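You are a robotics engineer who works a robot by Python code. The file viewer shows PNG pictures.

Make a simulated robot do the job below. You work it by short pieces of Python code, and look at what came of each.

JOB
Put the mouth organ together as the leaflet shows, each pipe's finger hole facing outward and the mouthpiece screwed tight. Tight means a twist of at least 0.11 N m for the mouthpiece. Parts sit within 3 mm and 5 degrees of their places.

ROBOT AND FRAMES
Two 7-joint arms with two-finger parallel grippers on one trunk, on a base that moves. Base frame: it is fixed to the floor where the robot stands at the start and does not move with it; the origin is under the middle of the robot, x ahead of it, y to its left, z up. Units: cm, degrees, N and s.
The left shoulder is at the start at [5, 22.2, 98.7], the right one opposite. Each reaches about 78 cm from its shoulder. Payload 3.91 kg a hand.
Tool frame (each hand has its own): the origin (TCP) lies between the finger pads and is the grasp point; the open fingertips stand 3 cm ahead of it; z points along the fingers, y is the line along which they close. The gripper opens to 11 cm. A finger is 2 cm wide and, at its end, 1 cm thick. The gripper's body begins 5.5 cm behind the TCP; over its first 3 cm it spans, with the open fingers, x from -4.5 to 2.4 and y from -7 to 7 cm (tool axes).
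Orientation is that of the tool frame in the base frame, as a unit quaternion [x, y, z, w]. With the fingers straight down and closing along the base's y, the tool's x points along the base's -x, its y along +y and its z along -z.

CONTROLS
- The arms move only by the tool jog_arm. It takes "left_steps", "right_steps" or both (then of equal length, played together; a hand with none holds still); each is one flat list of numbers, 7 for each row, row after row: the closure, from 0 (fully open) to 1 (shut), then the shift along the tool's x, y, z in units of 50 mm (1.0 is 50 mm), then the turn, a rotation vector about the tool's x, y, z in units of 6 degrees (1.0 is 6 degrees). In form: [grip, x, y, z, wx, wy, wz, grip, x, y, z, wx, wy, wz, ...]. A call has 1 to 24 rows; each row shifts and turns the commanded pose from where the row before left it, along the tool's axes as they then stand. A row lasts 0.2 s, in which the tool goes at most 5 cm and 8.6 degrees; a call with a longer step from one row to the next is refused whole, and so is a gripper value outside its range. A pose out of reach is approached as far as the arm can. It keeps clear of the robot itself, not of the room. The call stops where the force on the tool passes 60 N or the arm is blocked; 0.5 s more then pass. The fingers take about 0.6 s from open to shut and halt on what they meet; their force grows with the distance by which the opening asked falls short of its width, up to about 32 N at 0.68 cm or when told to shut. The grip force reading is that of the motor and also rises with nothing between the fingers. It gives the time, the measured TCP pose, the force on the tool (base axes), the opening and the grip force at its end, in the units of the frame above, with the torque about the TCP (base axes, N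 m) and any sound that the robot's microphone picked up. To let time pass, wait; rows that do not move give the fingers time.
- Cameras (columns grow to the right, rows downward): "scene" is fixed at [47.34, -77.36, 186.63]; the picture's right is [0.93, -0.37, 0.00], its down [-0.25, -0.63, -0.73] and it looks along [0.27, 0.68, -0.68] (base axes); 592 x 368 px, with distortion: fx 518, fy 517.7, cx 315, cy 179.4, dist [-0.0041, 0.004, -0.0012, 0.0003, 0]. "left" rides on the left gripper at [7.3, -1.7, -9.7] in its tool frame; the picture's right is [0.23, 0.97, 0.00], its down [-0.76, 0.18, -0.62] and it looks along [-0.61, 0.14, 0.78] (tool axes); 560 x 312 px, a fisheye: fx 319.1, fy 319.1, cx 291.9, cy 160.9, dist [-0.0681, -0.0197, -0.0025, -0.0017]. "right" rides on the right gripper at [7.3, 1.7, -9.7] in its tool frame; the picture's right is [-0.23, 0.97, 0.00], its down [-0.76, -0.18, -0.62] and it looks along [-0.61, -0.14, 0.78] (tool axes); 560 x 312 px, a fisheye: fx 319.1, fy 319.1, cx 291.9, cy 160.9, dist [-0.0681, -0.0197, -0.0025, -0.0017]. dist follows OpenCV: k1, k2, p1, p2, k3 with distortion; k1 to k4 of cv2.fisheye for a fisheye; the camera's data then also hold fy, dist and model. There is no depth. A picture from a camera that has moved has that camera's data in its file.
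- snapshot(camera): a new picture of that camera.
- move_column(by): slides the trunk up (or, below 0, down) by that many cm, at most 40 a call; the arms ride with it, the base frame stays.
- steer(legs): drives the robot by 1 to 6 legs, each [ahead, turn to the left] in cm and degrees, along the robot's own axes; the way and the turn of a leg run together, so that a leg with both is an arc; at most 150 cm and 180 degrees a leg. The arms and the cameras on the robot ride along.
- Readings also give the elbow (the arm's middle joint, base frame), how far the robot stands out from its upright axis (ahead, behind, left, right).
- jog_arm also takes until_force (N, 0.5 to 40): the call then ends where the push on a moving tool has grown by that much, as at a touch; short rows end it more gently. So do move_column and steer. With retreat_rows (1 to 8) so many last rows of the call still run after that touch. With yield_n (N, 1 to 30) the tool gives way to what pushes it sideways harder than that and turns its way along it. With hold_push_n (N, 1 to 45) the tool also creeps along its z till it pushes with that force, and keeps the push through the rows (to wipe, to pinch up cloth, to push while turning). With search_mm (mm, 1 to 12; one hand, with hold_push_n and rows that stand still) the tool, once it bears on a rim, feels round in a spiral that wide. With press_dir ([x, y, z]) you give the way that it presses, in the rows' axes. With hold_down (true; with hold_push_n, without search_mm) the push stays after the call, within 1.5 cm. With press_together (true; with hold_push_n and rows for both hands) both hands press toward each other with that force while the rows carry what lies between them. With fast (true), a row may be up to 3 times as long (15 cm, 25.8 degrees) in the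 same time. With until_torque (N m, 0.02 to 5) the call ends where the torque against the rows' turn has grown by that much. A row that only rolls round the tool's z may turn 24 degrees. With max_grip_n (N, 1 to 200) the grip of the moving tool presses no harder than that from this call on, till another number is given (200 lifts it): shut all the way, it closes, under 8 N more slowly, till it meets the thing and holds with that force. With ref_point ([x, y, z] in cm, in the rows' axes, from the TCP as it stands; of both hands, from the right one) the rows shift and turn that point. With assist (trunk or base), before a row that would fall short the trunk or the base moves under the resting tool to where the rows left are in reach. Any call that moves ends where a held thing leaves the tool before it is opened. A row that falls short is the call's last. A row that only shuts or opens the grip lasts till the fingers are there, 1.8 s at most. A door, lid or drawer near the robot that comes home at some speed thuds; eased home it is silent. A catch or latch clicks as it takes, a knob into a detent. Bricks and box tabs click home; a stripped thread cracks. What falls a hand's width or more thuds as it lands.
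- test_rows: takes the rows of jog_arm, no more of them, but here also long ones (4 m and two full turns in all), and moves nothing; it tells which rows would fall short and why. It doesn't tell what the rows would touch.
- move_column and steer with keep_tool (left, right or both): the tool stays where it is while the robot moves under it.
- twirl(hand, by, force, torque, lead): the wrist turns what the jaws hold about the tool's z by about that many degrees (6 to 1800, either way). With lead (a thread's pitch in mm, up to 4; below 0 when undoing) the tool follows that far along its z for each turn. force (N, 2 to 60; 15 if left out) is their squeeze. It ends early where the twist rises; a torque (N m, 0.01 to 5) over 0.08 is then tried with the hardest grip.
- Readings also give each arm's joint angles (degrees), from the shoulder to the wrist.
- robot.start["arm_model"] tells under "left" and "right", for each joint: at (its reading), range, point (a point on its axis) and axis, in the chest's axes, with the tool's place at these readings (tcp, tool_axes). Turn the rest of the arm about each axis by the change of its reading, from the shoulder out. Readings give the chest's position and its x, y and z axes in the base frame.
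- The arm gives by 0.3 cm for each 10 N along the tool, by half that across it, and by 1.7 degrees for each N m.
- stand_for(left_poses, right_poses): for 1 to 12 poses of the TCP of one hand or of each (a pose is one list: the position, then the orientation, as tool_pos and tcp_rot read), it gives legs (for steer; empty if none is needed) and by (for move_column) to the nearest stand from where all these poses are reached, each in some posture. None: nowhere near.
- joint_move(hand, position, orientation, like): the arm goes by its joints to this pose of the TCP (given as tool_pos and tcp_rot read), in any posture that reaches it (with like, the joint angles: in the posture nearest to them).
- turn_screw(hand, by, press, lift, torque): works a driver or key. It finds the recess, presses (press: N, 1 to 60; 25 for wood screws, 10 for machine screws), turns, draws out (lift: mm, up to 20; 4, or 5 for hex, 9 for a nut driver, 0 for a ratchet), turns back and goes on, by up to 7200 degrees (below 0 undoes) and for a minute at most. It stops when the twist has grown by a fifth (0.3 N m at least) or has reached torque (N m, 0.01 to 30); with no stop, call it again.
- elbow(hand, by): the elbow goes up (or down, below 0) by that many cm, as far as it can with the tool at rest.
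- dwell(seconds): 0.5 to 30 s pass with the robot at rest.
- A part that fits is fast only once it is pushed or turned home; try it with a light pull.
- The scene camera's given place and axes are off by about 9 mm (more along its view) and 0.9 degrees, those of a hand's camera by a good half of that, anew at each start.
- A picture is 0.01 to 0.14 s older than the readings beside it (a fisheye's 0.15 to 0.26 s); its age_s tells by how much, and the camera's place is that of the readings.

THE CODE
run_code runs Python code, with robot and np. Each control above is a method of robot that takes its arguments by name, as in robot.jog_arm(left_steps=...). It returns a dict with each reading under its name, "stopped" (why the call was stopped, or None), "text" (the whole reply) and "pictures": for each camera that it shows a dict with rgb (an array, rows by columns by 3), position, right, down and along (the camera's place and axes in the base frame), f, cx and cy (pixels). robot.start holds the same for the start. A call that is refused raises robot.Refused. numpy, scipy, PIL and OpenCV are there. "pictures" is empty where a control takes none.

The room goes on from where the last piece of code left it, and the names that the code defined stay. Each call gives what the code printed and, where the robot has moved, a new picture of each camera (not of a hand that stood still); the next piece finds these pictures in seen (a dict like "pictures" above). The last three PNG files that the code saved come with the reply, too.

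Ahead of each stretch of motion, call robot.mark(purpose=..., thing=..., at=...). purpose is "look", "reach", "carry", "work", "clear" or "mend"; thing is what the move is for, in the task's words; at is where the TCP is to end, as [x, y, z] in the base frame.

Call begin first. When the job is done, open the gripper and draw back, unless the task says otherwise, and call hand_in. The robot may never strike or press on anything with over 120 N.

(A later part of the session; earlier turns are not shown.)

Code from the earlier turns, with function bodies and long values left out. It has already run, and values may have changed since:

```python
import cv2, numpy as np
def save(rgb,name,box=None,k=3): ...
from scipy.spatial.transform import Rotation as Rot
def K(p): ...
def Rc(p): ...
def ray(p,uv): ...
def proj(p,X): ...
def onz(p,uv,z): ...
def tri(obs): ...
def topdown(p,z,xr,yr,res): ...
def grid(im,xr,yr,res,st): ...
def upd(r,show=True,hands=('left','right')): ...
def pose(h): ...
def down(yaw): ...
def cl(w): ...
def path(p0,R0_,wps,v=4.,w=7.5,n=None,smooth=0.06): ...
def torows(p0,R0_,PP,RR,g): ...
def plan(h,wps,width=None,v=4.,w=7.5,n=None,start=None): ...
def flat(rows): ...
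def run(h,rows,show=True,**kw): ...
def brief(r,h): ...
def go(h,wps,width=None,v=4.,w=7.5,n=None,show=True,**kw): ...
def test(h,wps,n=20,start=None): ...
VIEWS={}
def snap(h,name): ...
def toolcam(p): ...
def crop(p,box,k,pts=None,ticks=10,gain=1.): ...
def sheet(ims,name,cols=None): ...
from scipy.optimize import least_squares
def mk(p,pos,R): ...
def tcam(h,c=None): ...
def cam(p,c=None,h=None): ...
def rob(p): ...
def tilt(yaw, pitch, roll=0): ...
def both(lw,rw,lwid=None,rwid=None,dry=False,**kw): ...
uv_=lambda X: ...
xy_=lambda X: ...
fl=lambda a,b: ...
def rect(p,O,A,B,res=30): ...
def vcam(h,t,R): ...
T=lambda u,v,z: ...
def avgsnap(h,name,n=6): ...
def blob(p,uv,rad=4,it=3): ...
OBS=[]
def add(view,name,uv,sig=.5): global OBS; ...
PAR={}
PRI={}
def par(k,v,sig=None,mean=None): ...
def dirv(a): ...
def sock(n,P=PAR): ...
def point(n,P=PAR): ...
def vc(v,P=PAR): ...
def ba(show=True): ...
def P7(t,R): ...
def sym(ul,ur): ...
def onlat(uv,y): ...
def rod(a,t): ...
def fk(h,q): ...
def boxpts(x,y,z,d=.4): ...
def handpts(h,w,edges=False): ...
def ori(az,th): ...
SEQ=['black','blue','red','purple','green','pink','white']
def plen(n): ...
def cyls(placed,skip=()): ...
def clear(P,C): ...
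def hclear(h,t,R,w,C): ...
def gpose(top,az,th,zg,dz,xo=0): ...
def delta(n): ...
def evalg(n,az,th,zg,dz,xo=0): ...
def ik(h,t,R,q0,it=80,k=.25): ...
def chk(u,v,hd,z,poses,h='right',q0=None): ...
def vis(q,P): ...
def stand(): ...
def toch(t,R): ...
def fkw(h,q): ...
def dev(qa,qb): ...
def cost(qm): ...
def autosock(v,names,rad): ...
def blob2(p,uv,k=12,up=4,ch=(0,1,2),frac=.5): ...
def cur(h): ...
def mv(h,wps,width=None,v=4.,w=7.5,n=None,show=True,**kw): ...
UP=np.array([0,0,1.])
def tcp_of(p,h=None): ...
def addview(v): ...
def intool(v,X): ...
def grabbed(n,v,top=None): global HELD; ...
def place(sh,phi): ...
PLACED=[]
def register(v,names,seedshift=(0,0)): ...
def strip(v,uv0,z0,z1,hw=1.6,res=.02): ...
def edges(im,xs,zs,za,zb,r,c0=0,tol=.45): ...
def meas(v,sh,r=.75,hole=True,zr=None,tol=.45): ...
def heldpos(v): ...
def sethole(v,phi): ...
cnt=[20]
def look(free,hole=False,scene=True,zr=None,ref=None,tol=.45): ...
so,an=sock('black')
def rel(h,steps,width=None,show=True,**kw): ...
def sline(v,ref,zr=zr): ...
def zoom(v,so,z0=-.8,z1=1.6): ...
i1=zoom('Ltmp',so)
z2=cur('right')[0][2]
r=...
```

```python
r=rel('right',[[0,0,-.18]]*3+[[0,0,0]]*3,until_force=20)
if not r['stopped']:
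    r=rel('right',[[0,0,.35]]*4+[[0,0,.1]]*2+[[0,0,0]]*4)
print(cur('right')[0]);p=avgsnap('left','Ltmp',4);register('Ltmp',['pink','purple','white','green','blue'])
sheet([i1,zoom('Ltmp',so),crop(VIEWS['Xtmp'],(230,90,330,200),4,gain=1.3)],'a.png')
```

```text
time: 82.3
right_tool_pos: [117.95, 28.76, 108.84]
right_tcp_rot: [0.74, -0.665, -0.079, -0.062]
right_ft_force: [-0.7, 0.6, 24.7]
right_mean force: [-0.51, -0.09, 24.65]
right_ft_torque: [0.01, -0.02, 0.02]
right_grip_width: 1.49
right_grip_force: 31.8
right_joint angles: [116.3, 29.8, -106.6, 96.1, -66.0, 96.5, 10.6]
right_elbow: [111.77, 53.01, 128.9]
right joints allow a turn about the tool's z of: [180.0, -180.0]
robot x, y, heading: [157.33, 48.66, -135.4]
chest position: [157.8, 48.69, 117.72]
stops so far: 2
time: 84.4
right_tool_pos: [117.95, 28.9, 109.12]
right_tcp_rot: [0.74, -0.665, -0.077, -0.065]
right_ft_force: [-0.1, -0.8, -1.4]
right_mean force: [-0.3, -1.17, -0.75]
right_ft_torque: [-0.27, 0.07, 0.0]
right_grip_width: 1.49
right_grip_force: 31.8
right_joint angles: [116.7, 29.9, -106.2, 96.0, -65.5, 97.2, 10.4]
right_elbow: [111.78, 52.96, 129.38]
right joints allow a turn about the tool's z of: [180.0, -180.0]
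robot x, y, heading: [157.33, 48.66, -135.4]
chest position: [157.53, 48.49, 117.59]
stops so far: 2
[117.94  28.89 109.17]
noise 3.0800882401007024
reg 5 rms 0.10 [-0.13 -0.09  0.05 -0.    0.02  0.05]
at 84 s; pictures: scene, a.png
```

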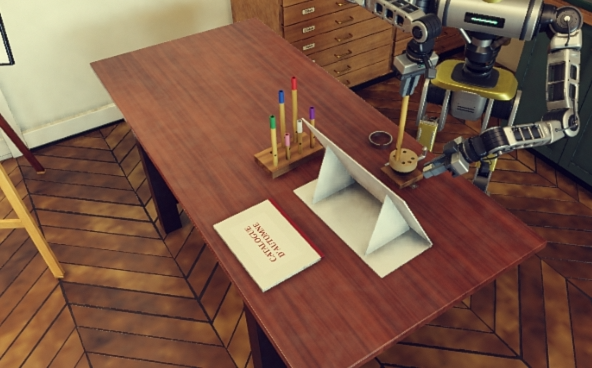

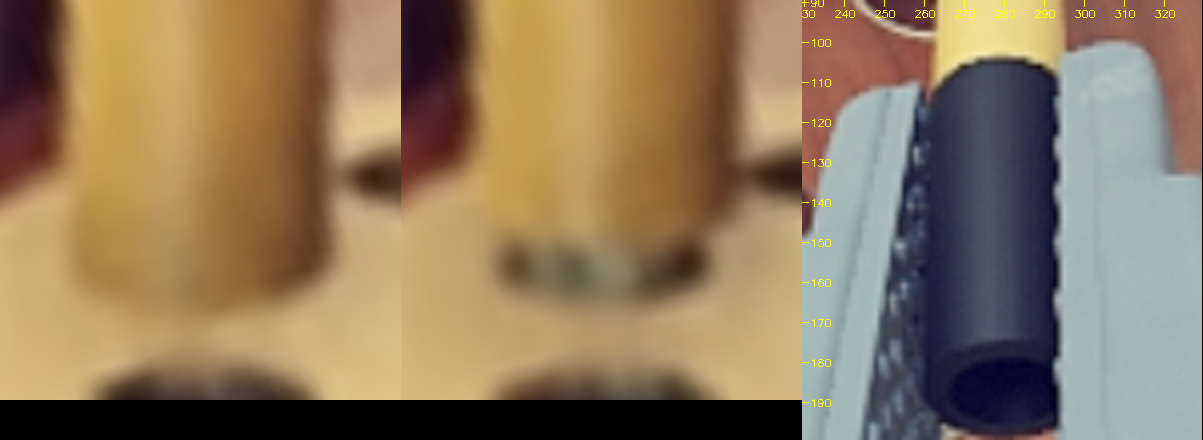

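```python
r=rel('right',[[0,-.03,-.15]]*2+[[0,0,-.15]]*4,until_force=10)
p=avgsnap('left','Ltmp',4);register('Ltmp',['pink','purple','white','green','blue']);i2=zoom('Ltmp',so)
t,R=cur('right')
robot.mark(purpose='clear',thing='black pipe',at=list(t+6*UP))
rows=[[cl(1.9),0,0,0,0,0,0],[cl(2.6),0,0,0,0,0,0]]+plan('right',[(t+6*UP,None)],width=3.2,v=3,start=(t,R))
run('right',rows);PLACED.append('black')
avgsnap('right','R30',3);avgsnap('left','L30',4);avgsnap('scene','S30',3);register('L30',['pink','purple','white','green','blue'])
a=meas('L30',so,hole=False);b=meas('S30',so,hole=False)
sheet([np.hstack([a['im'],b['im']]),np.vstack([i2,zoom('L30',so)])],'a.png')
```

```text
time: 86.4
right_tool_pos: [117.9, 28.65, 108.84]
right_tcp_rot: [0.741, -0.664, -0.077, -0.068]
right_ft_force: [-0.8, 0.3, 0.2]
right_ft_torque: [-0.15, 0.04, 0.02]
right_grip_width: 1.49
right_grip_force: 32.4
right_joint angles: [116.2, 29.6, -106.3, 95.6, -65.8, 97.1, 10.4]
right_elbow: [112.04, 52.8, 129.22]
right joints allow a turn about the tool's z of: [180.0, -180.0]
robot x, y, heading: [157.33, 48.67, -135.4]
chest position: [157.54, 48.51, 117.58]
stops so far: 2
stopped in row 6 (right hand): the force on the tool changed by as much as was asked; the commanded pose now lies on the row's line, as far along as the tool got
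noise 4.228455233719937
reg 5 rms 0.12 [-0.16 -0.06 -0.03 -0.02  0.01  0.08]
time: 88.2
right_tool_pos: [117.83, 28.79, 114.63]
right_tcp_rot: [0.74, -0.664, -0.077, -0.067]
right_ft_force: [0.8, 0.8, 0.2]
right_ft_torque: [-0.01, -0.01, 0.01]
right_grip_width: 3.17
right_grip_force: 0.0
right_joint angles: [120.8, 28.6, -102.7, 90.8, -61.6, 104.2, 8.4]
right_elbow: [113.04, 53.17, 131.07]
right joints allow a turn about the tool's z of: [180.0, -180.0]
robot x, y, heading: [157.33, 48.66, -135.4]
chest position: [157.54, 48.51, 117.59]
stops so far: 2
noise 1.618651526097799
noise 2.6383458055121696
noise 0.5413949891933346
reg 5 rms 0.10 [-0.11 -0.06  0.04  0.01  0.02  0.06]
L30 az -68.0 d 25.1 centres [0.04 0.05 0.04 0.07 0.06] radii [0.81 0.81 0.81 0.78 0.78] foot [0.01 0.62]
S30 az -135.4 d 127.6 centres [ 0.29  0.22  0.01  0.03 -0.08] radii [0.6  0.6  0.88 0.82 0.65] foot [-0.34  0.44]
at 88 s; pictures: scene, right, a.png
```

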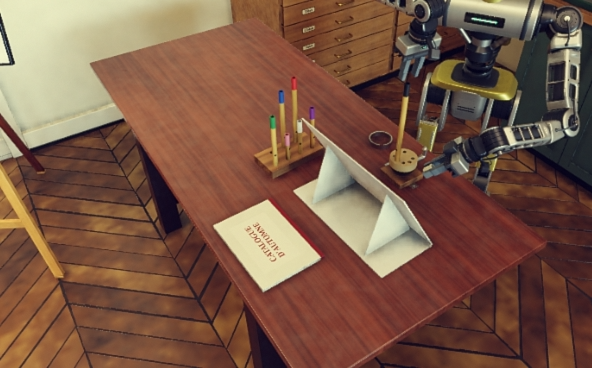

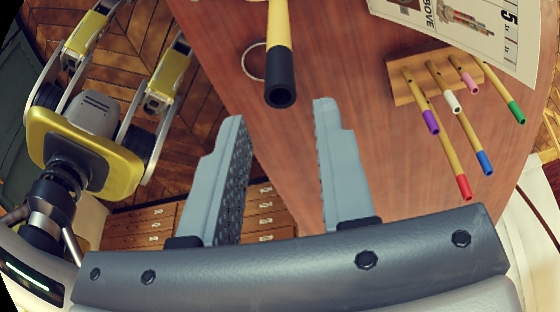

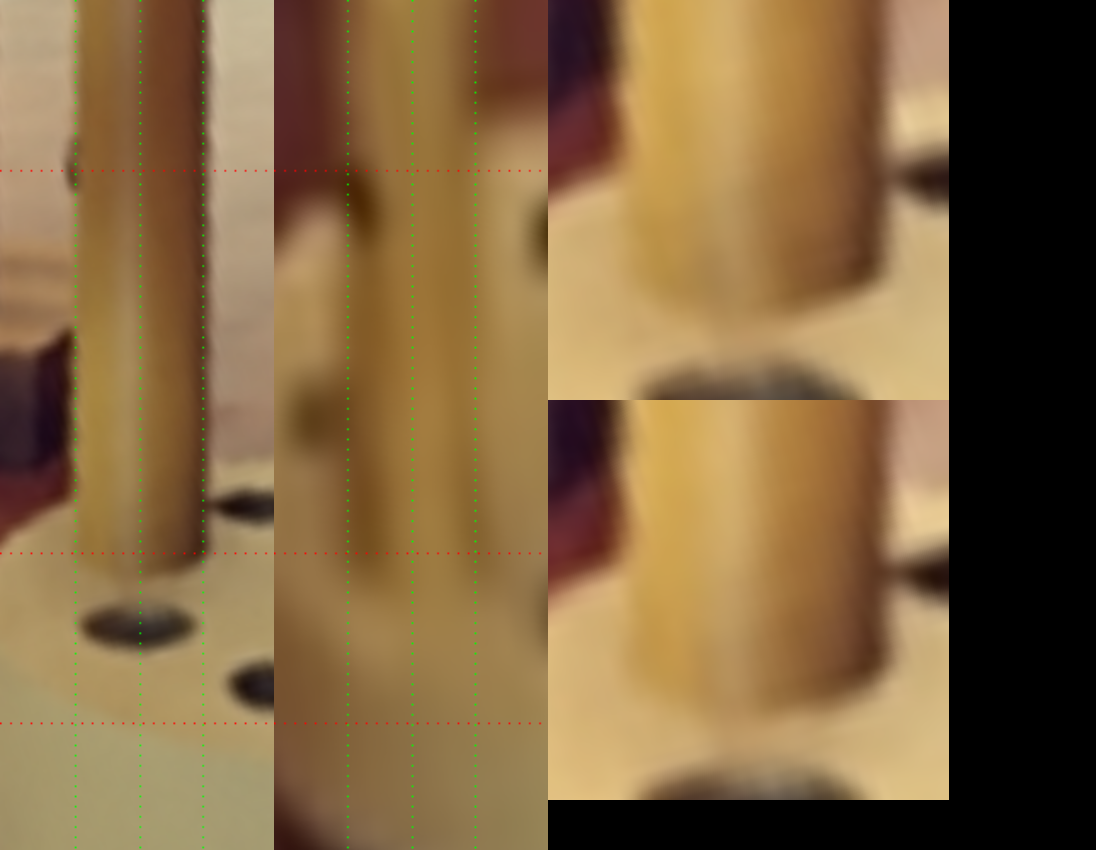

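```python
PRI['pipe']=(np.array([.81,81.5,4.]),np.array([.01,5,2]))
pts=np.array([point(k+'_'+n) for n in SEQ[1:] for k in 'tf'])
sheet([crop(VIEWS['R30'],(385,40,535,205),5,proj(vc('R30'),xy_(pts)),gain=1.2),crop(VIEWS['R23'],(385,55,545,210),5,proj(vc('R23'),xy_(pts)),gain=1.2)],'a.png')
sheet([crop(VIEWS['R12'],(145,60,245,235),5,proj(vc('R12'),xy_(pts)),gain=1.2),crop(VIEWS['R23'],(210,0,310,110),8,proj(vc('R23'),xy_(np.array([sock(n)[0] for n in SEQ]))),gain=1.2)],'b.png')
ims=[]
for v,n in(('L9','purple'),('L10','purple'),('L9','white'),('R5','purple'),('R5','pink'),('R5','red'),('R5','white'),('R5','green')):
    print(n,end=' ');ims.append(meas(v,np.r_[PAR[n][:2],77],r=.78)['im'][:600])
sheet([cv2.resize(i,None,fx=.7,fy=.7) for i in ims],'c.png')
```

```text
purple L9 az -63.3 d 54.6 centres [-0.01 -0.01 -0.01 -0.02 -0.01] radii [0.79 0.77 0.8  0.8  0.8 ] foot [0.05 0.42]
   hole x -0.066 z 4.26 -> phi -68.0
purple L10 az -63.3 d 54.6 centres [-0.02 -0.02 -0.04 -0.04 -0.05] radii [0.78 0.77 0.8  0.79 0.82] foot [-0.33  0.54]
   hole x -0.085 z 4.23 -> phi -69.4
white L9 az -58.6 d 56.8 centres [-0.   -0.02  0.23 -0.02 -0.02] radii [0.77 0.75 0.96 0.77 0.72] foot [-0.07  0.59]
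   hole x -0.532 z 4.30 -> phi -99.7
purple R5 az -36.8 d 41.5 centres [-0.03 -0.07  0.01 -0.05 -0.08] radii [0.77 0.79 0.73 0.77 0.8 ] foot [-0.27  0.5 ]
   hole x -0.393 z 4.15 -> phi -65.6
pink R5 az -29.2 d 49.5 centres [ 0.    0.13  0.06  0.13 -0.02] radii [0.78 0.71 0.77 0.67 0.8 ] foot [0.1  0.55]
   hole x -0.439 z 4.19 -> phi -62.0
red R5 az -40.2 d 47.4 centres [0.09 0.07 0.09 0.1  0.11] radii [0.74 0.76 0.73 0.76 0.78] foot [0.09 0.52]
   hole x -0.635 z 4.28 -> phi -92.0
white R5 az -32.7 d 45.4 centres [-0.02  0.03  0.01  0.01  0.04] radii [0.81 0.76 0.77 0.82 0.84] foot [-0.1   0.39]
   hole x 0.025 z 4.32 -> phi -30.9
green R5 az -26.3 d 53.8 centres [ 0.07 -0.01 -0.01  0.02  0.12] radii [0.78 0.82 0.81 0.81 0.83] foot [0.14 0.43]
   hole x 0.732 z 4.80 -> phi 39.2
at 88 s; pictures: a.png, b.png, c.png
```

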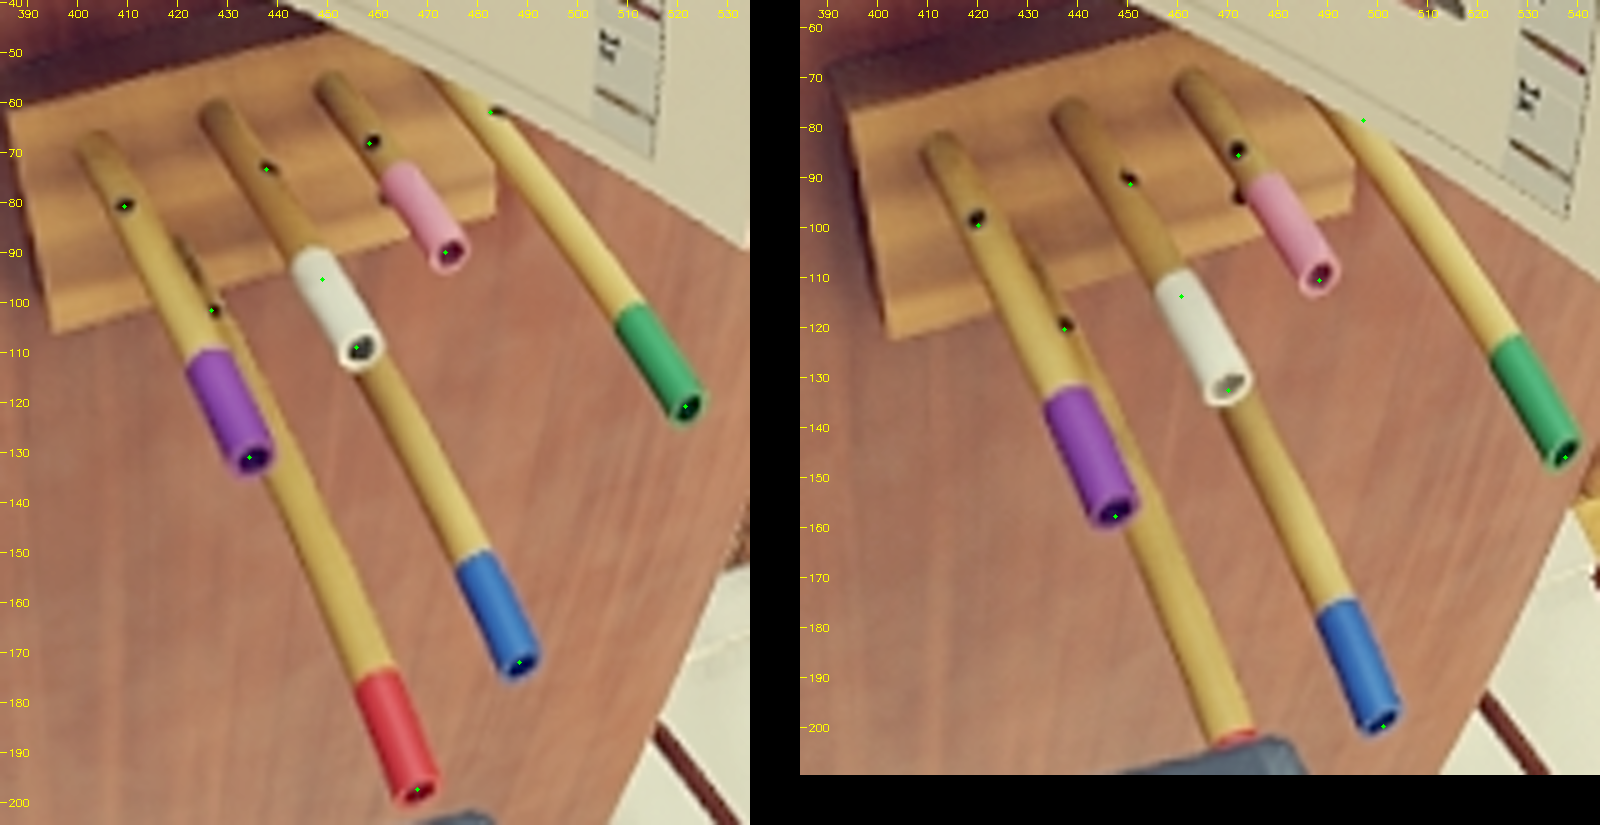

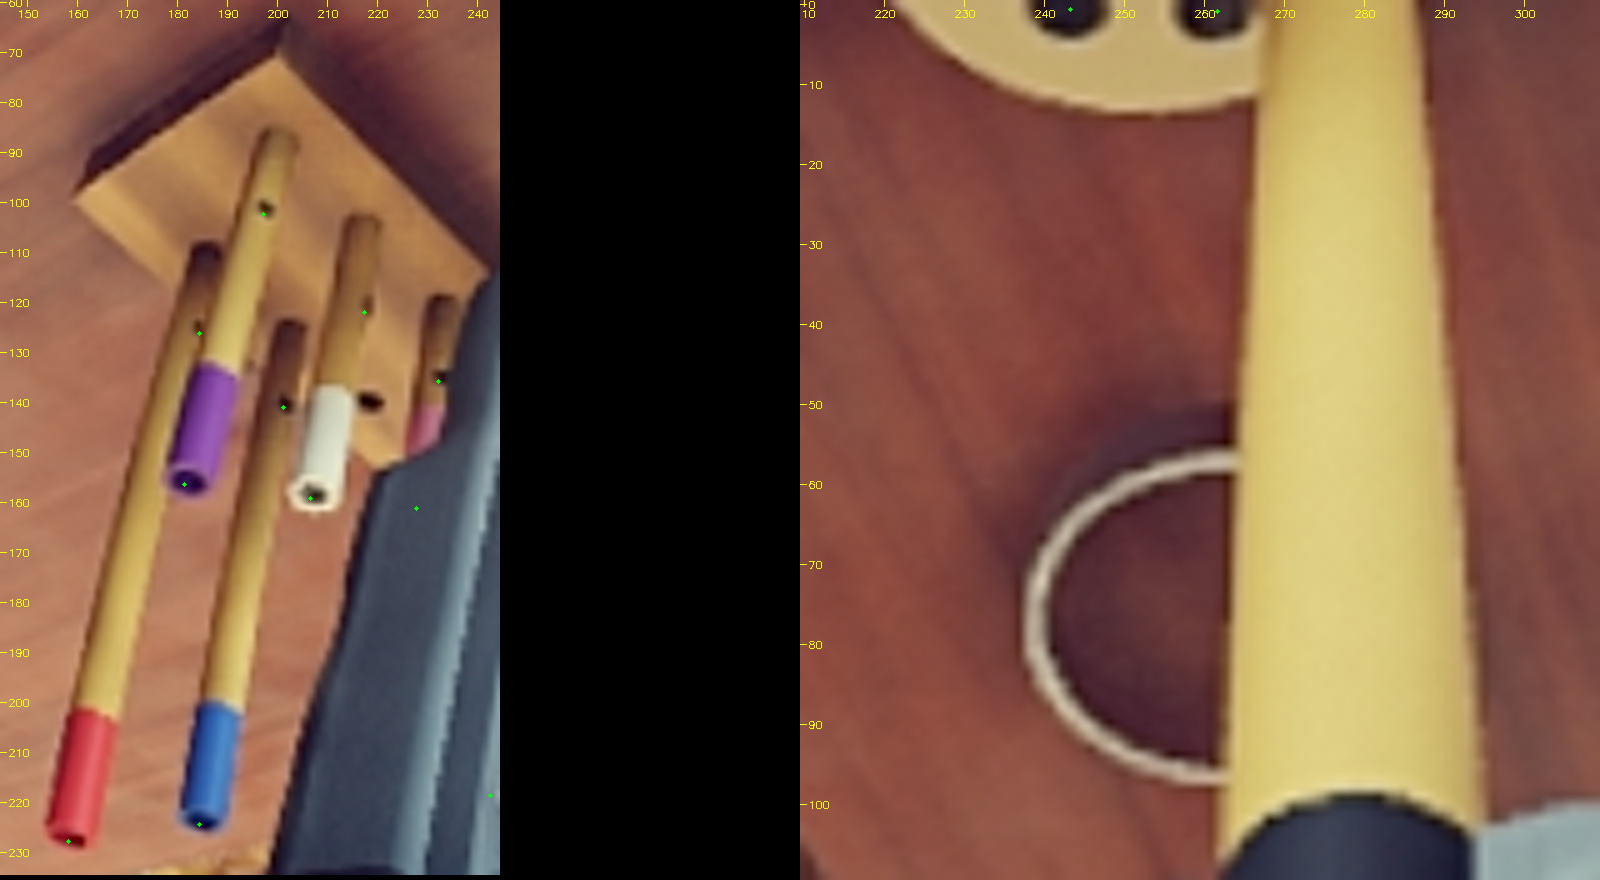

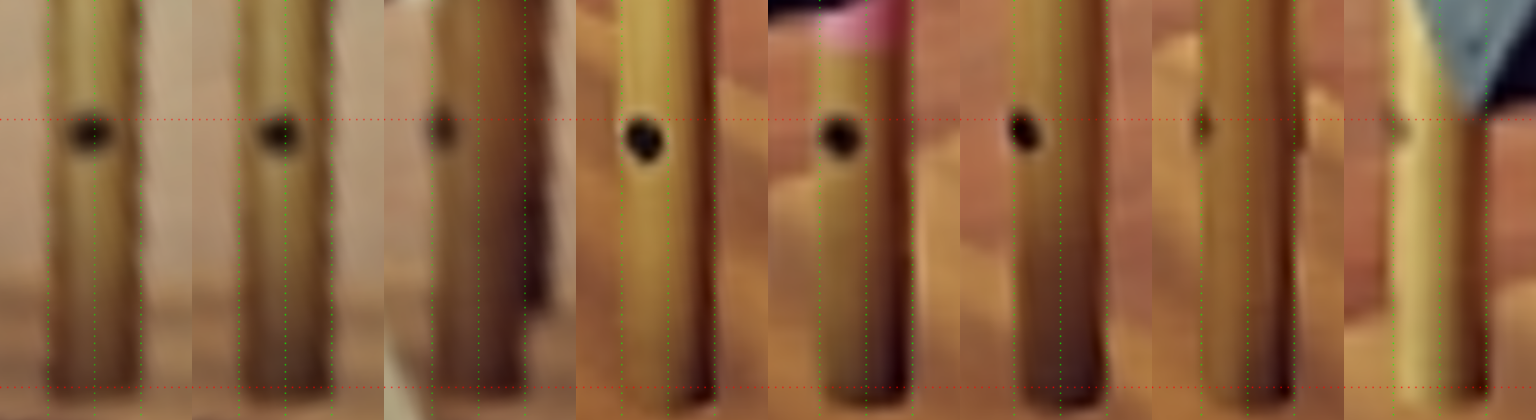

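```python
for v,d_ in dict(R30=dict(f_purple=(409.5,80.6),f_white=(438.2,73.1),f_pink=(459,67.8),f_green=(483.7,61.6),f_red=(427.3,101.6),t_purple=(435.2,131.1),t_white=(456.6,109.1),t_pink=(474.4,90),t_green=(521.7,120.9),t_blue=(488.4,172.3),t_red=(468,197.7)),
 R23=dict(f_purple=(420,98.3),f_white=(450.3,90.3),f_pink=(472,84.4),f_red=(437.5,119.5),t_purple=(447,156.9),t_white=(470.2,131.8),t_pink=(488.5,109.6),t_green=(537.4,145),t_blue=(500.6,198.7)),
 R12=dict(f_purple=(197.6,101.1),f_white=(218.1,121),f_blue=(201.4,140.3),t_purple=(182,155.6),t_white=(207,158.3),t_red=(158.4,227.2),t_blue=(184.6,224))).items():
    addview(v)
    for n,uv in d_.items(): add(v,n,uv,.3)
add('R23','s_white',(242.3,-.3),.4);add('R23','s_green',(261,0),.4) if False else None
OBS=[o for o in OBS if o[:2]!=('R23','s_white')]
print([(n,proj(vc('R23'),xy_(sock(n)[0])).round(1)) for n in('white','green','red')])
ba(False)
for k in['right','left','chest','pipe']+SEQ: print(k,PAR[k])
def cyls(placed,skip=()):
    C=[]
    for n in SEQ:
        if n in skip: continue
        if n in placed: q=sock(n)[0];C.append((n,q[0],q[1],q[2]+round(plen(n)),.8))
        else: C.append((n,*PAR[n][:3],.8))
    c=PAR['chest'];C.append(('chest',c[0],c[1],c[2],4.6));C.append(('stub',*PAR['stub'][:2],82.5,1.1))
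    return C
def evalg(n,az,th,zg,dz,xo=0):
    placed=SEQ[:SEQ.index(n)];C=cyls(placed,[n])
    a=gpose(PAR[n][:3],az,th,zg,dz,xo);b=gpose(sock(n)[0]+[0,0,round(plen(n))],az+delta(n),th,zg,dz,xo)
    return a,b,hclear('right',*a,3.2,C),hclear('right',*b,1.5,C),hclear('right',*b,2.3,C)[0]
for n,azs,ths in(('blue',(-15,-5,5),(0,3)),('red',(15,25,35),(0,)),('purple',(-10,0,10),(20,28)),('green',(-5,5,15,20),(0,-2)),('pink',(0,10,20),(30,38)),('white',(175,185,195),(20,26))):
    print(n,delta(n))
    for az in azs:
        for th in ths: print('  ',az,th,evalg(n,az,th,2.3,.9)[2:])
```

```text
[('white', array([243.3,   0.7])), ('green', array([261.7,   1. ])), ('red', array([275.6,  -9.9]))]
right [ 0.42  0.57 -0.11  0.16 -0.05 -0.5 ]
left [-0.05  0.22 -0.48  0.09 -0.18 -0.06]
chest [123.95   4.68  81.77   2.8   -0.38  45.02]
pipe [ 0.81 81.4   4.12]
black [ 92.98  35.5  104.92 -85.02]
blue [ 98.06  35.78  98.97 -74.21]
red [103.04  36.09 101.99 -91.55]
purple [105.97  30.31  92.91 -70.2 ]
green [ 90.95  29.31  95.96 -96.58]
pink [ 95.94  29.65  86.9  -57.81]
white [ 100.93   29.99   89.91 -108.66]
blue -61.153686565368275
   -15 0 ([(2.93, 'red'), (4.18, 'red')], [(0.4, 'black'), (0.9, 'black')], (0.6, 'black'))
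   -15 3 ([(2.72, 'red'), (3.92, 'red')], [(0.37, 'black'), (0.99, 'black')], (0.57, 'black'))
   -5 0 ([(3.23, 'red'), (4.26, 'red')], [(0.53, 'black'), (0.9, 'black')], (0.77, 'black'))
   -5 3 ([(3.02, 'red'), (3.99, 'red')], [(0.5, 'black'), (0.99, 'black')], (0.75, 'black'))
   5 0 ([(3.45, 'red'), (4.28, 'red')], [(0.34, 'black'), (0.9, 'black')], (0.51, 'black'))
   5 3 ([(3.26, 'red'), (4.0, 'red')], [(0.31, 'black'), (0.99, 'black')], (0.48, 'black'))
red -133.8445053887404
   15 0 ([(8.04, 'purple'), (9, None)], [(0.45, 'black'), (3.9, 'black')], (0.66, 'black'))
   25 0 ([(8.09, 'purple'), (9, None)], [(0.48, 'black'), (3.9, 'black')], (0.71, 'black'))
   35 0 ([(8.06, 'purple'), (9, None)], [(0.3, 'black'), (3.9, 'black')], (0.45, 'black'))
purple -20.14604250278137
   -10 20 ([(3.45, 'white'), (9, None)], [(0.26, 'blue'), (1.46, 'black')], (0.49, 'blue'))
   -10 28 ([(3.51, 'white'), (9, None)], [(0.23, 'blue'), (2.34, 'blue')], (0.47, 'blue'))
   0 20 ([(3.72, 'white'), (9, None)], [(0.36, 'blue'), (1.22, 'black')], (0.62, 'blue'))
   0 28 ([(3.78, 'white'), (9, None)], [(0.33, 'blue'), (2.34, 'blue')], (0.6, 'blue'))
   10 20 ([(3.64, 'white'), (9, None)], [(0.15, 'blue'), (0.87, 'black')], (0.33, 'blue'))
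   10 28 ([(3.7, 'white'), (9, None)], [(0.12, 'blue'), (2.12, 'black')], (0.31, 'blue'))
green -173.8290041822296
   -5 0 ([(7.24, 'leaflet'), (4.08, 'leaflet')], [(0.2, 'red'), (-0.28, 'black')], (0.27, 'red'))
   -5 -2 ([(7.24, 'leaflet'), (4.15, 'leaflet')], [(0.18, 'red'), (-0.02, 'black')], (0.25, 'red'))
   5 0 ([(7.24, 'leaflet'), (4.13, 'leaflet')], [(0.35, 'red'), (0.12, 'black')], (0.53, 'red'))
   5 -2 ([(7.22, 'leaflet'), (4.1, 'leaflet')], [(0.33, 'red'), (0.39, 'black')], (0.51, 'red'))
   15 0 ([(7.16, 'leaflet'), (3.92, 'leaflet')], [(0.55, 'red'), (0.43, 'black')], (0.79, 'red'))
   15 -2 ([(7.11, 'leaflet'), (3.81, 'leaflet')], [(0.53, 'red'), (0.7, 'black')], (0.78, 'red'))
   20 0 ([(7.16, 'leaflet'), (3.91, 'leaflet')], [(0.48, 'red'), (0.57, 'black')], (0.71, 'red'))
   20 -2 ([(7.1, 'leaflet'), (3.78, 'leaflet')], [(0.46, 'red'), (0.84, 'black')], (0.69, 'red'))
pink 12.478783702700298
   0 30 ([(1.12, 'white'), (1.66, 'white')], [(0.18, 'purple'), (1.89, 'green')], (0.39, 'purple'))
   0 38 ([(0.59, 'white'), (1.19, 'white')], [(0.17, 'purple'), (2.79, 'green')], (0.39, 'purple'))
   10 30 ([(1.0, 'white'), (1.66, 'white')], [(0.38, 'purple'), (1.0, 'green')], (0.67, 'purple'))
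   10 38 ([(0.43, 'white'), (1.2, 'white')], [(0.38, 'purple'), (2.08, 'green')], (0.66, 'purple'))
   20 30 ([(0.53, 'white'), (1.69, 'white')], [(0.16, 'purple'), (0.1, 'green')], (0.37, 'purple'))
   20 38 ([(-0.06, 'white'), (1.28, 'white')], [(0.16, 'purple'), (1.18, 'green')], (0.37, 'purple'))
white 153.2294441459842
   175 20 ([(8.02, 'leaflet'), (4.49, 'leaflet')], [(0.23, 'green'), (0.93, 'blue')], (0.44, 'green'))
   175 26 ([(8.02, 'leaflet'), (4.5, 'leaflet')], [(0.2, 'green'), (1.78, 'blue')], (0.42, 'green'))
   185 20 ([(7.7, 'leaflet'), (3.66, 'leaflet')], [(0.39, 'green'), (1.33, 'red')], (0.67, 'green'))
   185 26 ([(7.63, 'leaflet'), (3.57, 'leaflet')], [(0.37, 'green'), (2.2, 'green')], (0.65, 'green'))
   195 20 ([(7.24, 'leaflet'), (3.07, 'leaflet')], [(0.18, 'green'), (1.53, 'red')], (0.38, 'green'))
   195 26 ([(6.99, 'leaflet'), (2.5, 'leaflet')], [(0.16, 'green'), (2.18, 'green')], (0.36, 'green'))
at 88 s; pictures: none, as the robot has not moved
```

```python
def topcheck(n,zg=2.3,dz=.9):
    cnt[0]+=1;v='R%d'%cnt[0];p=avgsnap('right',v,3);addview(v)
    uv=proj(vc(v),xy_(PAR[n][:3]));ch={'blue':(2,),'red':(0,),'green':(1,),'purple':(0,2),'pink':(1,2),'white':(0,1,2)}[n]
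    b=blob2(p,uv,20,ch=ch);R=tcp_of(p)[1];tc=tcam('right');d=ray(tc,b if b is not None else uv);up=R.inv().apply(UP);X0=intool(v,PAR[n][:3])
    X=tc['position']+d*((X0-tc['position'])@up)/(d@up);print(v,'pred',uv,'seen',b,'top in tool: model',X0,'seen',X)
    sheet([crop(p,(200,0,380,200),4,[uv]+([b] if b is not None else []),gain=1.3)],'a.png');return v,X
cnt[0]=30
g=gpose(PAR['blue'][:3],-7,0,2.3,.9)
wps=[(g[0]+xy_([5,-6,10]),ori(-20,2)),(g[0]+6*UP,g[1]),g]
r=test('right',wps)
if 'every row' in r['text']:
    robot.mark(purpose='reach',thing='blue pipe',at=list(g[0]))
    mv('right',wps,width=3.2,v=3.5);v,X=topcheck('blue')
```

```text
every row is in reach
time: 91.8
right_tool_pos: [89.09, 54.96, 100.47]
right_tcp_rot: [0.999, 0.037, 0.0, -0.002]
right_ft_force: [0.8, -0.1, 0.2]
right_ft_torque: [0.02, -0.01, 0.02]
right_grip_width: 3.17
right_grip_force: 0.1
right_joint angles: [105.7, 72.6, -107.8, 72.0, -84.9, 88.9, -141.0]
right_elbow: [111.28, 72.96, 119.85]
right joints allow a turn about the tool's z of: [310.0, -30.0]
robot x, y, heading: [157.33, 48.67, -135.4]
chest position: [157.53, 48.51, 117.6]
stops so far: 2
noise 0.9015909072283042
R31 pred [285.72 146.23] seen [286.94 141.39] top in tool: model [-0.24  0.19  1.48] seen [-0.    0.3   1.48]
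at 92 s; pictures: scene, right, a.png
```

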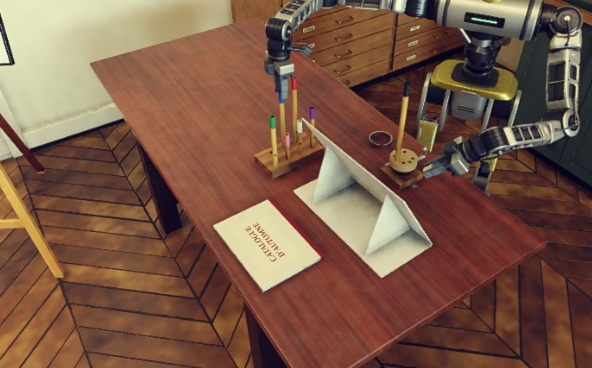

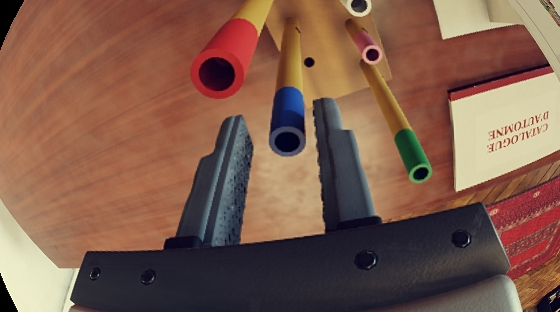

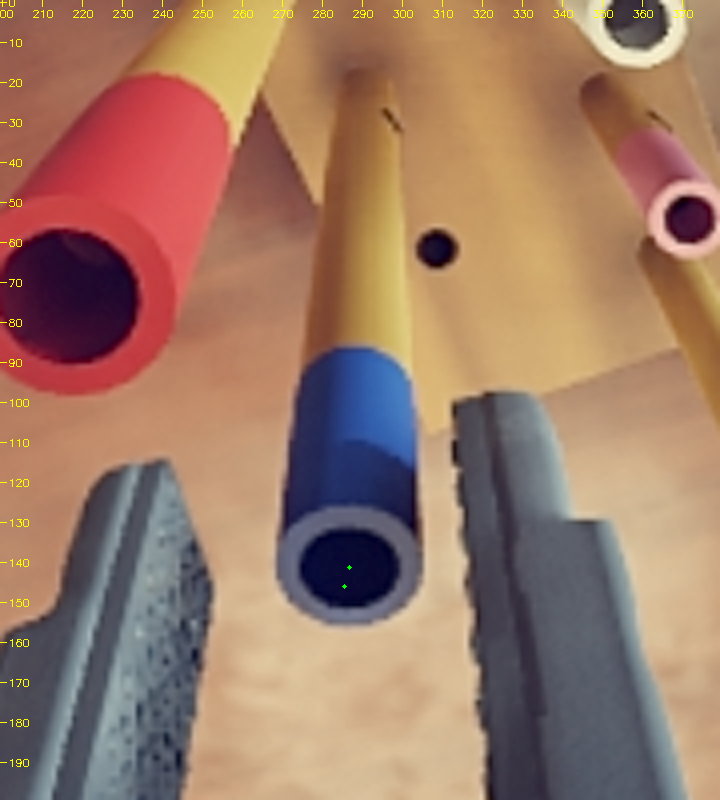

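```python
CH={'blue':(2,),'red':(0,),'green':(1,),'purple':(0,2),'pink':(1,2),'white':(0,1,2)}
def tops(v,seeds):
    for n,(uv,k) in seeds.items():
        b=blob2(VIEWS[v],uv,k,ch=CH[n]);print(n,b)
        add(v,'t_'+n,b if b is not None and np.linalg.norm(b-uv)<2.5 else uv,.25)
tops(v,dict(red=((217,73.3),26),blue=((287,141.4),18),green=((419.5,173),12),pink=((371.8,54.3),11)))
add(v,'f_blue',(297.4,29.4),.3);add(v,'f_pink',(364.3,29),.3)
ba(False);print(PAR['v'+v],PAR['right'],PAR['blue']);X=intool(v,PAR['blue'][:3]);print(X)
def grabbed2(n,v,X):
    global HELD
    t=PAR[n][:3];o=intool(v,t)
    HELD=dict(n=n,top=np.array(X,float),ax=intool(v,t+UP)-o,hd=intool(v,t+dirv(PAR[n][3]))-o,L=round(plen(n)))
def shut(n,v,X,dx=0,dz=0):
    r=run('right',[[cl(2.5),dx/5,X[1]/5,dz/5,0,0,0],[1,0,0,0,0,0,0]],max_grip_n=30)
    grabbed2(n,v,[X[0]-dx,0,X[2]-dz]);print(HELD)
    t,R=cur('right');robot.mark(purpose='carry',thing=n+' pipe',at=list(t+4.5*UP))
    if 1.3<r['right_grip_width']<1.7: r=rel('right',[[0,0,.5]]+[[0,0,1.]]*4,until_force=12)
    cnt[0]+=1;p=avgsnap('right','R%d'%cnt[0],3);H=HELD
    sheet([crop(p,(230,0,340,200),5,proj(tcam('right'),[H['top'],H['top']-H['L']*H['ax'],H['top']-(H['L']+2.2)*H['ax']]),gain=1.3)],'a.png')
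shut('blue',v,X,dx=X[0]-.1)
```

```text
red [216.62  73.59]
blue [286.94 141.39]
green [420.36 173.19]
pink [372.01  54.35]
[-0.06  0.05  0.19 -0.05  0.04  0.03] [ 0.42  0.56 -0.12  0.13 -0.04 -0.5 ] [ 98.09  35.75  98.96 -73.9 ]
[-0.15  0.26  1.68]
time: 92.5
right_tool_pos: [88.84, 54.7, 100.35]
right_tcp_rot: [0.999, 0.037, 0.0, -0.002]
right_ft_force: [-1.0, 0.6, 0.2]
right_ft_torque: [0.01, -0.04, -0.03]
right_grip_width: 1.43
right_grip_force: 32.3
right_joint angles: [105.4, 71.7, -107.7, 70.9, -84.7, 88.8, -141.2]
right_elbow: [110.98, 72.6, 120.08]
right joints allow a turn about the tool's z of: [310.0, -30.0]
robot x, y, heading: [157.33, 48.67, -135.4]
chest position: [157.53, 48.51, 117.6]
stops so far: 2
{'n': 'blue', 'top': array([0.1 , 0.  , 1.68]), 'ax': array([ 0., -0., -1.]), 'hd': array([ 0.4 ,  0.92, -0.  ]), 'L': 22}
time: 94.8
right_tool_pos: [88.9, 54.6, 105.04]
right_tcp_rot: [0.999, 0.037, 0.0, -0.001]
right_ft_force: [1.3, 0.6, 0.3]
right_ft_torque: [0.02, 0.0, 0.0]
right_grip_width: 1.43
right_grip_force: 31.9
right_joint angles: [109.7, 70.9, -105.0, 69.6, -85.5, 95.8, -141.5]
right_elbow: [111.23, 72.64, 120.81]
right joints allow a turn about the tool's z of: [310.0, -30.0]
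robot x, y, heading: [157.33, 48.66, -135.4]
chest position: [157.53, 48.5, 117.6]
stops so far: 2
noise 2.0998714391677127
at 95 s; pictures: scene, right, a.png
```

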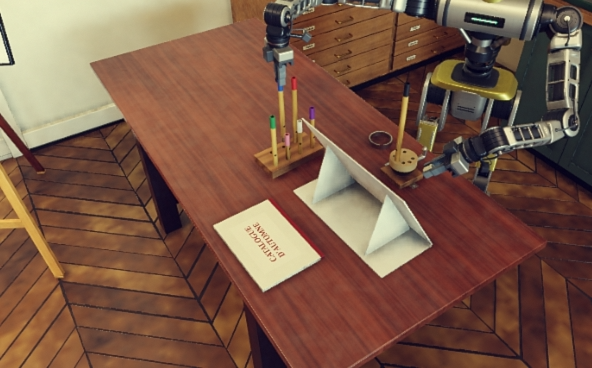

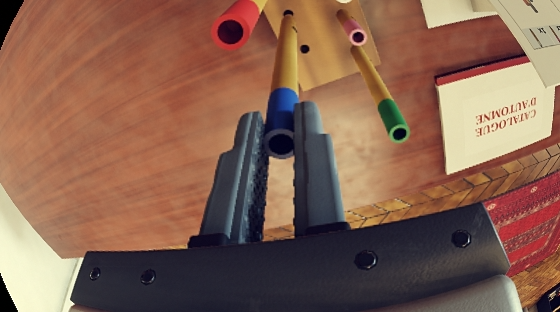

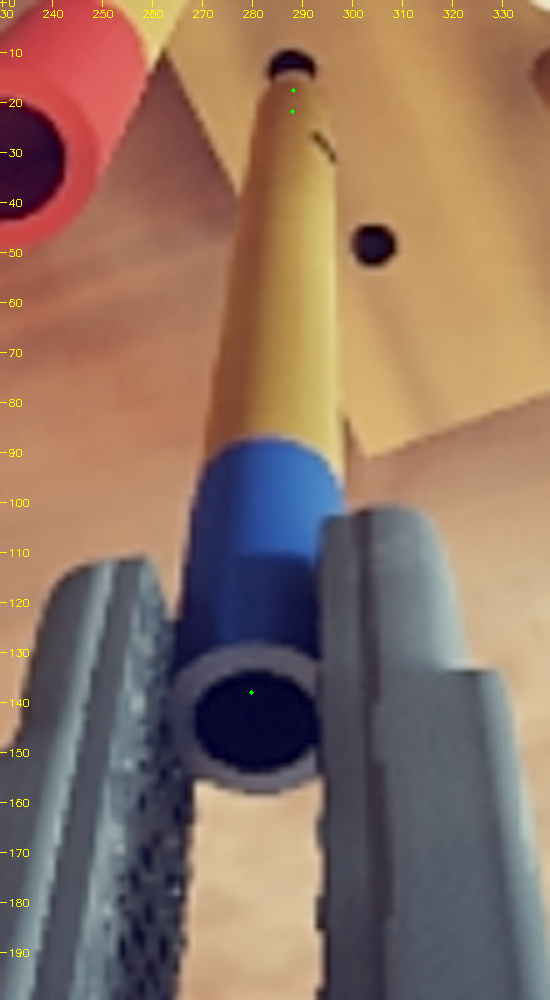

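```python
def ontool(uv,z):
    tc=tcam('right');d=ray(tc,uv);return tc['position']+d*(z-tc['position'][2])/d[2]
print(ontool((281,143.7),1.6));HELD['top']=ontool((281,143.7),1.6)*[1,0,1]
def pathclear(h,wps,w,held=True,start=None,skip=()):
    PP,RR=path(*(start or cur(h)),wps,v=.7,w=3);C=cyls(PLACED,([HELD['n']] if held else [])+list(skip));out=[(9,None)]*3
    for t,R in zip(PP,RR):
        c=hclear(h,t,R,w,C)
        if held:
            H=HELD;P=t+R.apply(H['top']-np.linspace(0,H['L']+1.5,30)[:,None]*H['ax']);x=clear(uv_(P),[k for k in C if k[0]!='chest']);c.append((round(x[0]-.8,2),x[1]))
        else: c.append((9,None))
        out=[a if a[0]<=b[0] else b for a,b in zip(out,c)]
    print('clearance fingers/body/pipe',out);return min(o[0] for o in out)
ph=PAR['blue'][3]
wps=[place((99,40,84),ph),place((104,41.5,87),ph),place((110,37,89),ph),place((118,24,89.5),ph-5),place((125.5,10,88.5),ph-10),place((125,2.5,86),ph-15)]
if pathclear('right',wps,1.5)>1 and 'every row' in test('right',wps)['text']:
    robot.mark(purpose='carry',thing='blue pipe',at=list(wps[-1][0]))
    mv('right',wps,v=3)
    k,a,b,d=look(['pink','purple','white','green','blue','red'],hole=True)
    sheet([crop(VIEWS['R'+k],(230,0,360,200),5,gain=1.3)],'b.png')
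```

```text
[-0.15 -0.01  1.6 ]
clearance fingers/body/pipe [(1.77, 'black'), (5.32, 'black'), (2.38, 'black')]
every row is in reach
time: 99.5
right_tool_pos: [122.04, 27.76, 109.68]
right_tcp_rot: [0.996, -0.093, -0.001, -0.001]
right_ft_force: [-0.1, 0.2, -0.7]
right_ft_torque: [-0.04, 0.03, -0.01]
right_grip_width: 1.43
right_grip_force: 32.4
right_joint angles: [115.7, 32.9, -100.1, 105.9, -68.3, 88.5, -53.8]
right_elbow: [111.38, 54.22, 129.0]
right joints allow a turn about the tool's z of: [250.0, -120.0]
robot x, y, heading: [157.33, 48.67, -135.4]
chest position: [157.58, 48.51, 117.72]
stops so far: 2
noise 2.8429101017508343
noise 0.540481965952557
view 33 model shoulder [124.9    2.66  86.12] phi -88.8 top [124.95   2.68 108.12]
reg 5 rms 0.06 [-0.12 -0.07  0.01 -0.01  0.01  0.06]
L33 az -75.1 d 21.9 centres [0.45 0.44 0.43 0.43 0.42] radii [0.8  0.79 0.78 0.78 0.78] foot [0.53 0.5 ]
   hole x -0.224 z 4.60 -> phi -91.4
S33 az -137.3 d 128.9 centres [0.41 0.24 0.19] radii [0.58 0.75 0.72] foot [0.29 0.56]
offset [0.43 0.08]
at 99 s; pictures: scene, right, a.png, b.png
```

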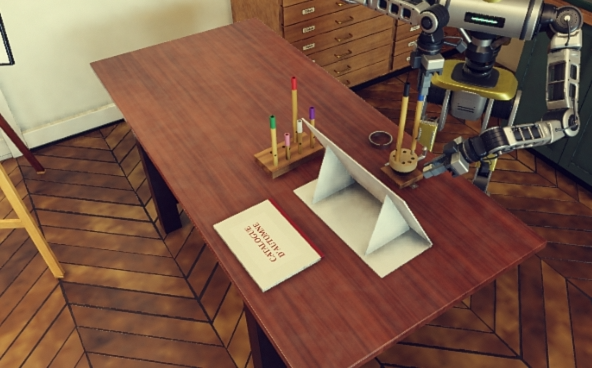

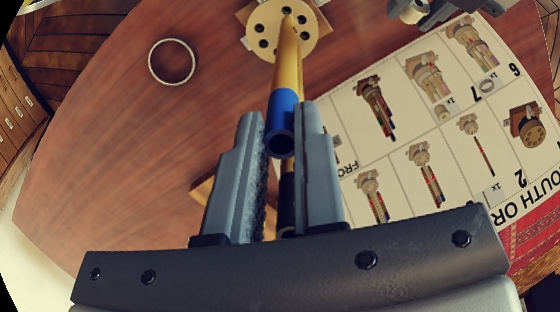

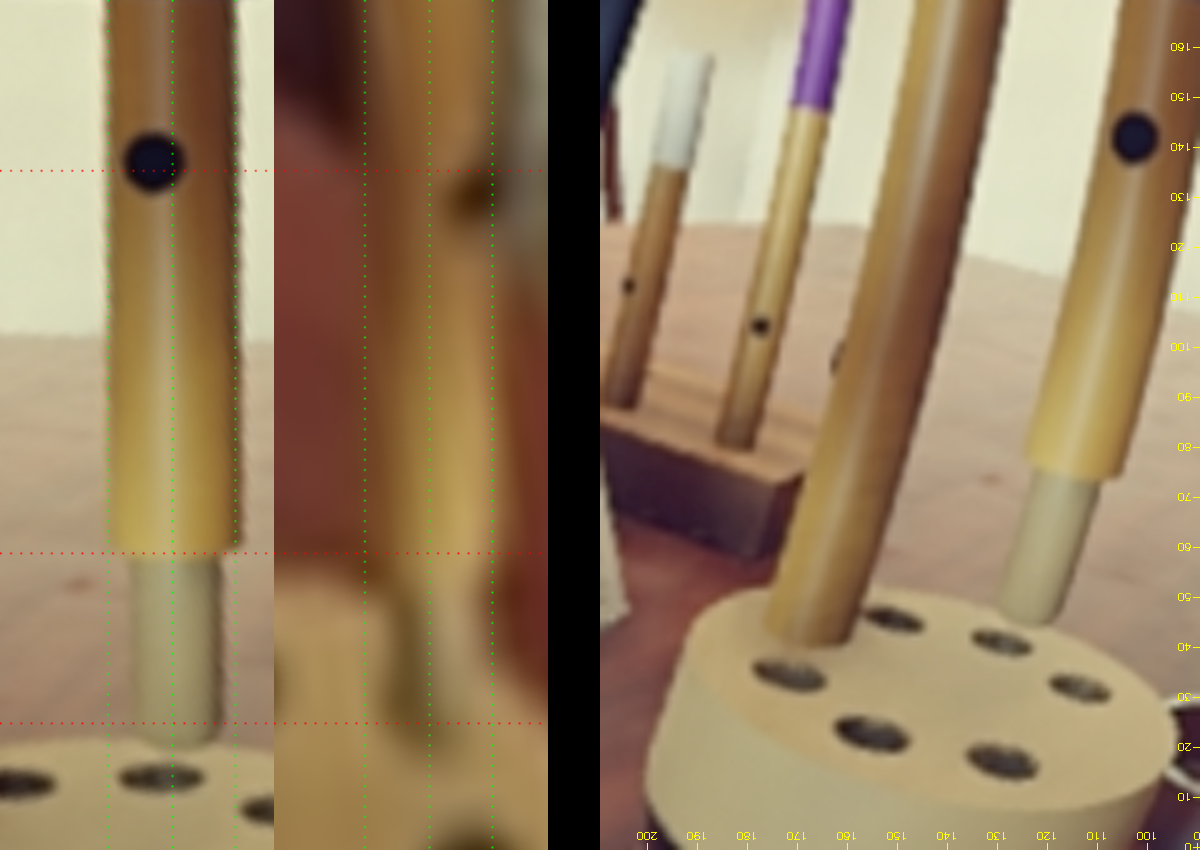

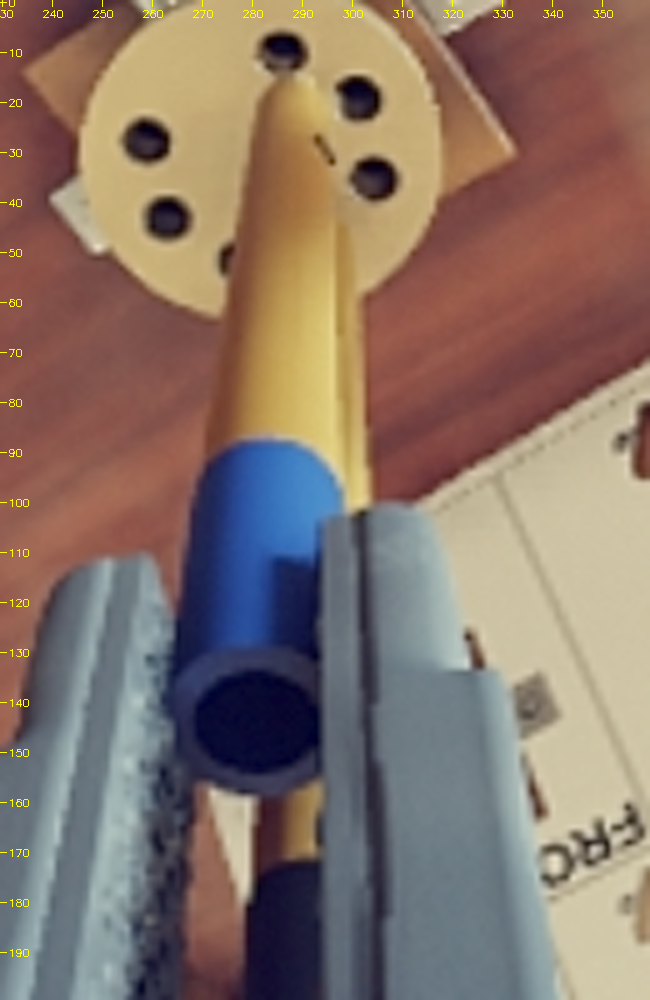

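```python
def regR(v,names,k=9):
    addview(v);ob=[]
    for n in names:
        uv=proj(vc(v),xy_(sock(n)[0]))
        if not(6<uv[0]<554 and 5<uv[1]<300): continue
        b=blob2(VIEWS[v],uv,k,frac=.6)
        if b is not None and np.linalg.norm(b-uv)<3.5: ob.append((n,b));add(v,'s_'+n,b,.15)
    if not ob: print('no sockets');return
    X=xy_(np.array([sock(n)[0] for n,b in ob]));U=np.array([b for n,b in ob])
    def f(d): P=dict(PAR);P['v'+v]=d;return np.r_[(proj(vc(v,P),X)-U).ravel()/.15,d/.07]
    o=least_squares(f,np.zeros(6));PAR['v'+v]=o.x;print('regR',[n for n,b in ob],'rms %.2f'%np.sqrt(((o.fun[:-6]*.15)**2).mean()),o.x)
def toolpose(v):
    q=vc(v);t=tcam(VIEWS[v]['hand']);R=Rot.from_matrix(Rc(q)@Rc(t).T);return q['position']-R.apply(t['position']),R
def heldpos(v):
    t,R=toolpose(v);H=HELD;sh=uv_(t+R.apply(H['top']-H['L']*H['ax']));h=uv_(R.apply(H['hd']))
    return sh,np.degrees(np.arctan2(h[1],h[0])),uv_(t+R.apply(H['top']))
regR('R33',['pink','purple','white','green','blue'])
sh,phi,tp=heldpos('R33');print(sh,phi,tp)
a=meas('L33',sh,r=.79);c_=meas('R32',heldpos('R32')[0],r=.79,hole=False,zr=[(1,3),(5.5,8),(8,11),(11,14),(14,16)])
sheet([a['im'],c_['im']],'a.png')
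```

```text
regR ['pink', 'purple', 'white', 'green', 'blue'] rms 0.34 [ 0.15  0.11  0.02  0.09 -0.08  0.03]
[125.12   2.79  86.13] -88.7856276381903 [125.13   2.78 108.13]
L33 az -75.7 d 22.0 centres [0.21 0.2  0.19 0.18 0.17] radii [0.8  0.79 0.78 0.78 0.78] foot [0.29 0.49]
   hole x -0.224 z 4.58 -> phi -91.2
code46:19: RuntimeWarning: Mean of empty slice.
  pr=im[(zs>za)&(zs<zb)].mean(0);g=np.linalg.norm(gaussian_filter1d(pr,2,axis=0,order=1),axis=1)
numpy/_core/_methods.py:136: RuntimeWarning: invalid value encountered in divide
  ret = um.true_divide(
Traceback (most recent call last):
  File "code62", line 20, in <module>
    a=meas('L33',sh,r=.79);c_=meas('R32',heldpos('R32')[0],r=.79,hole=False,zr=[(1,3),(5.5,8),(8,11),(11,14),(14,16)])
                              ~~~~^^^^^^^^^^^^^^^^^^^^^^^^^^^^^^^^^^^^^^^^^^^^^^^^^^^^^^^^^^^^^^^^^^^^^^^^^^^^^^^^^^^^
  File "code46", line 28, in meas
    out=dict(lat=lat,az=az,off=np.median(E[:,0]),E=E);print(v,'az %.1f d %.1f'%(az,dist),'centres',E[:,0].round(3),'radii',E[:,1],'foot',np.round(edges(im,xs,zs,sh[2]-1.5,sh[2]-.5,.5,out['off'],.2),3))
                                                                                                                                                  ~~~~~^^^^^^^^^^^^^^^^^^^^^^^^^^^^^^^^^^^^^^^^^^^^^^
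  File "code46", line 20, in edges
    cs=np.arange(c0-tol,c0+tol,.01);sc_=np.sqrt(np.interp(cs-r,xs,g)*np.interp(cs+r,xs,g));c=cs[sc_.argmax()];e=[]
ValueError: arange: cannot compute length
at 99 s; pictures: none, as the robot has not moved
```

```python
ba(False);print(PAR['chest'],PAR['vR33'],[(o[1],(proj(vc('R33'),xy_(point(o[1])))-o[2]).round(2)) for o in OBS if o[0]=='R33'])
register('L33',['pink','purple','white','green','blue','red'])
sh,phi,tp=heldpos('R33');print(sh,phi,tp);a=meas('L33',sh,r=.79)
def inhand(v,zr):
    sh,_,tp=heldpos(v);im,xs,zs,lat,az,dist=strip(v,sh,sh[2]-6,sh[2]+HELD['L'])
    E=np.array([edges(im,xs,zs,sh[2]+a,sh[2]+b,.8) for a,b in zr]);print('right cam lat (tool)',toolpose(v)[1].inv().apply(xy_(lat)),E[:,0].round(3),E[:,1],'model top',(tp-sh)@lat)
    return cv2.resize(np.clip(im,0,255).astype('u1'),None,fx=1.5,fy=.5)
zr=[(0,2),(5.5,8),(8,11),(11,14)]
sheet([inhand('R32',zr),inhand('R33',zr)],'a.png')
```

```text
[123.94   4.66  81.76   2.79  -0.48  45.04] [ 0.1   0.1  -0.01  0.09 -0.07  0.01] [('s_pink', array([-0.02, -0.98])), ('s_purple', array([-0.44,  0.09])), ('s_white', array([0.12, 0.07])), ('s_green', array([0.03, 0.2 ])), ('s_blue', array([ 0.06, -0.07]))]
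reg 5 rms 0.06 [-0.12 -0.07  0.02 -0.01  0.01  0.05]
[125.07   2.78  86.11] -88.80982265828688 [125.08   2.77 108.11]
L33 az -75.7 d 22.0 centres [0.24 0.23 0.23 0.22 0.21] radii [0.8  0.79 0.78 0.78 0.78] foot [0.29 0.53]
   hole x -0.224 z 4.59 -> phi -91.2
right cam lat (tool) [ 0.28 -0.96  0.  ] [0.15 0.04 0.04 0.06] [0.74 0.82 0.81 0.79] model top 0.022625570278031422
right cam lat (tool) [ 0.28 -0.96  0.  ] [0.12 0.03 0.13 0.04] [0.77 0.84 0.9  0.79] model top 0.0021324501606883152
at 99 s; pictures: a.png
```

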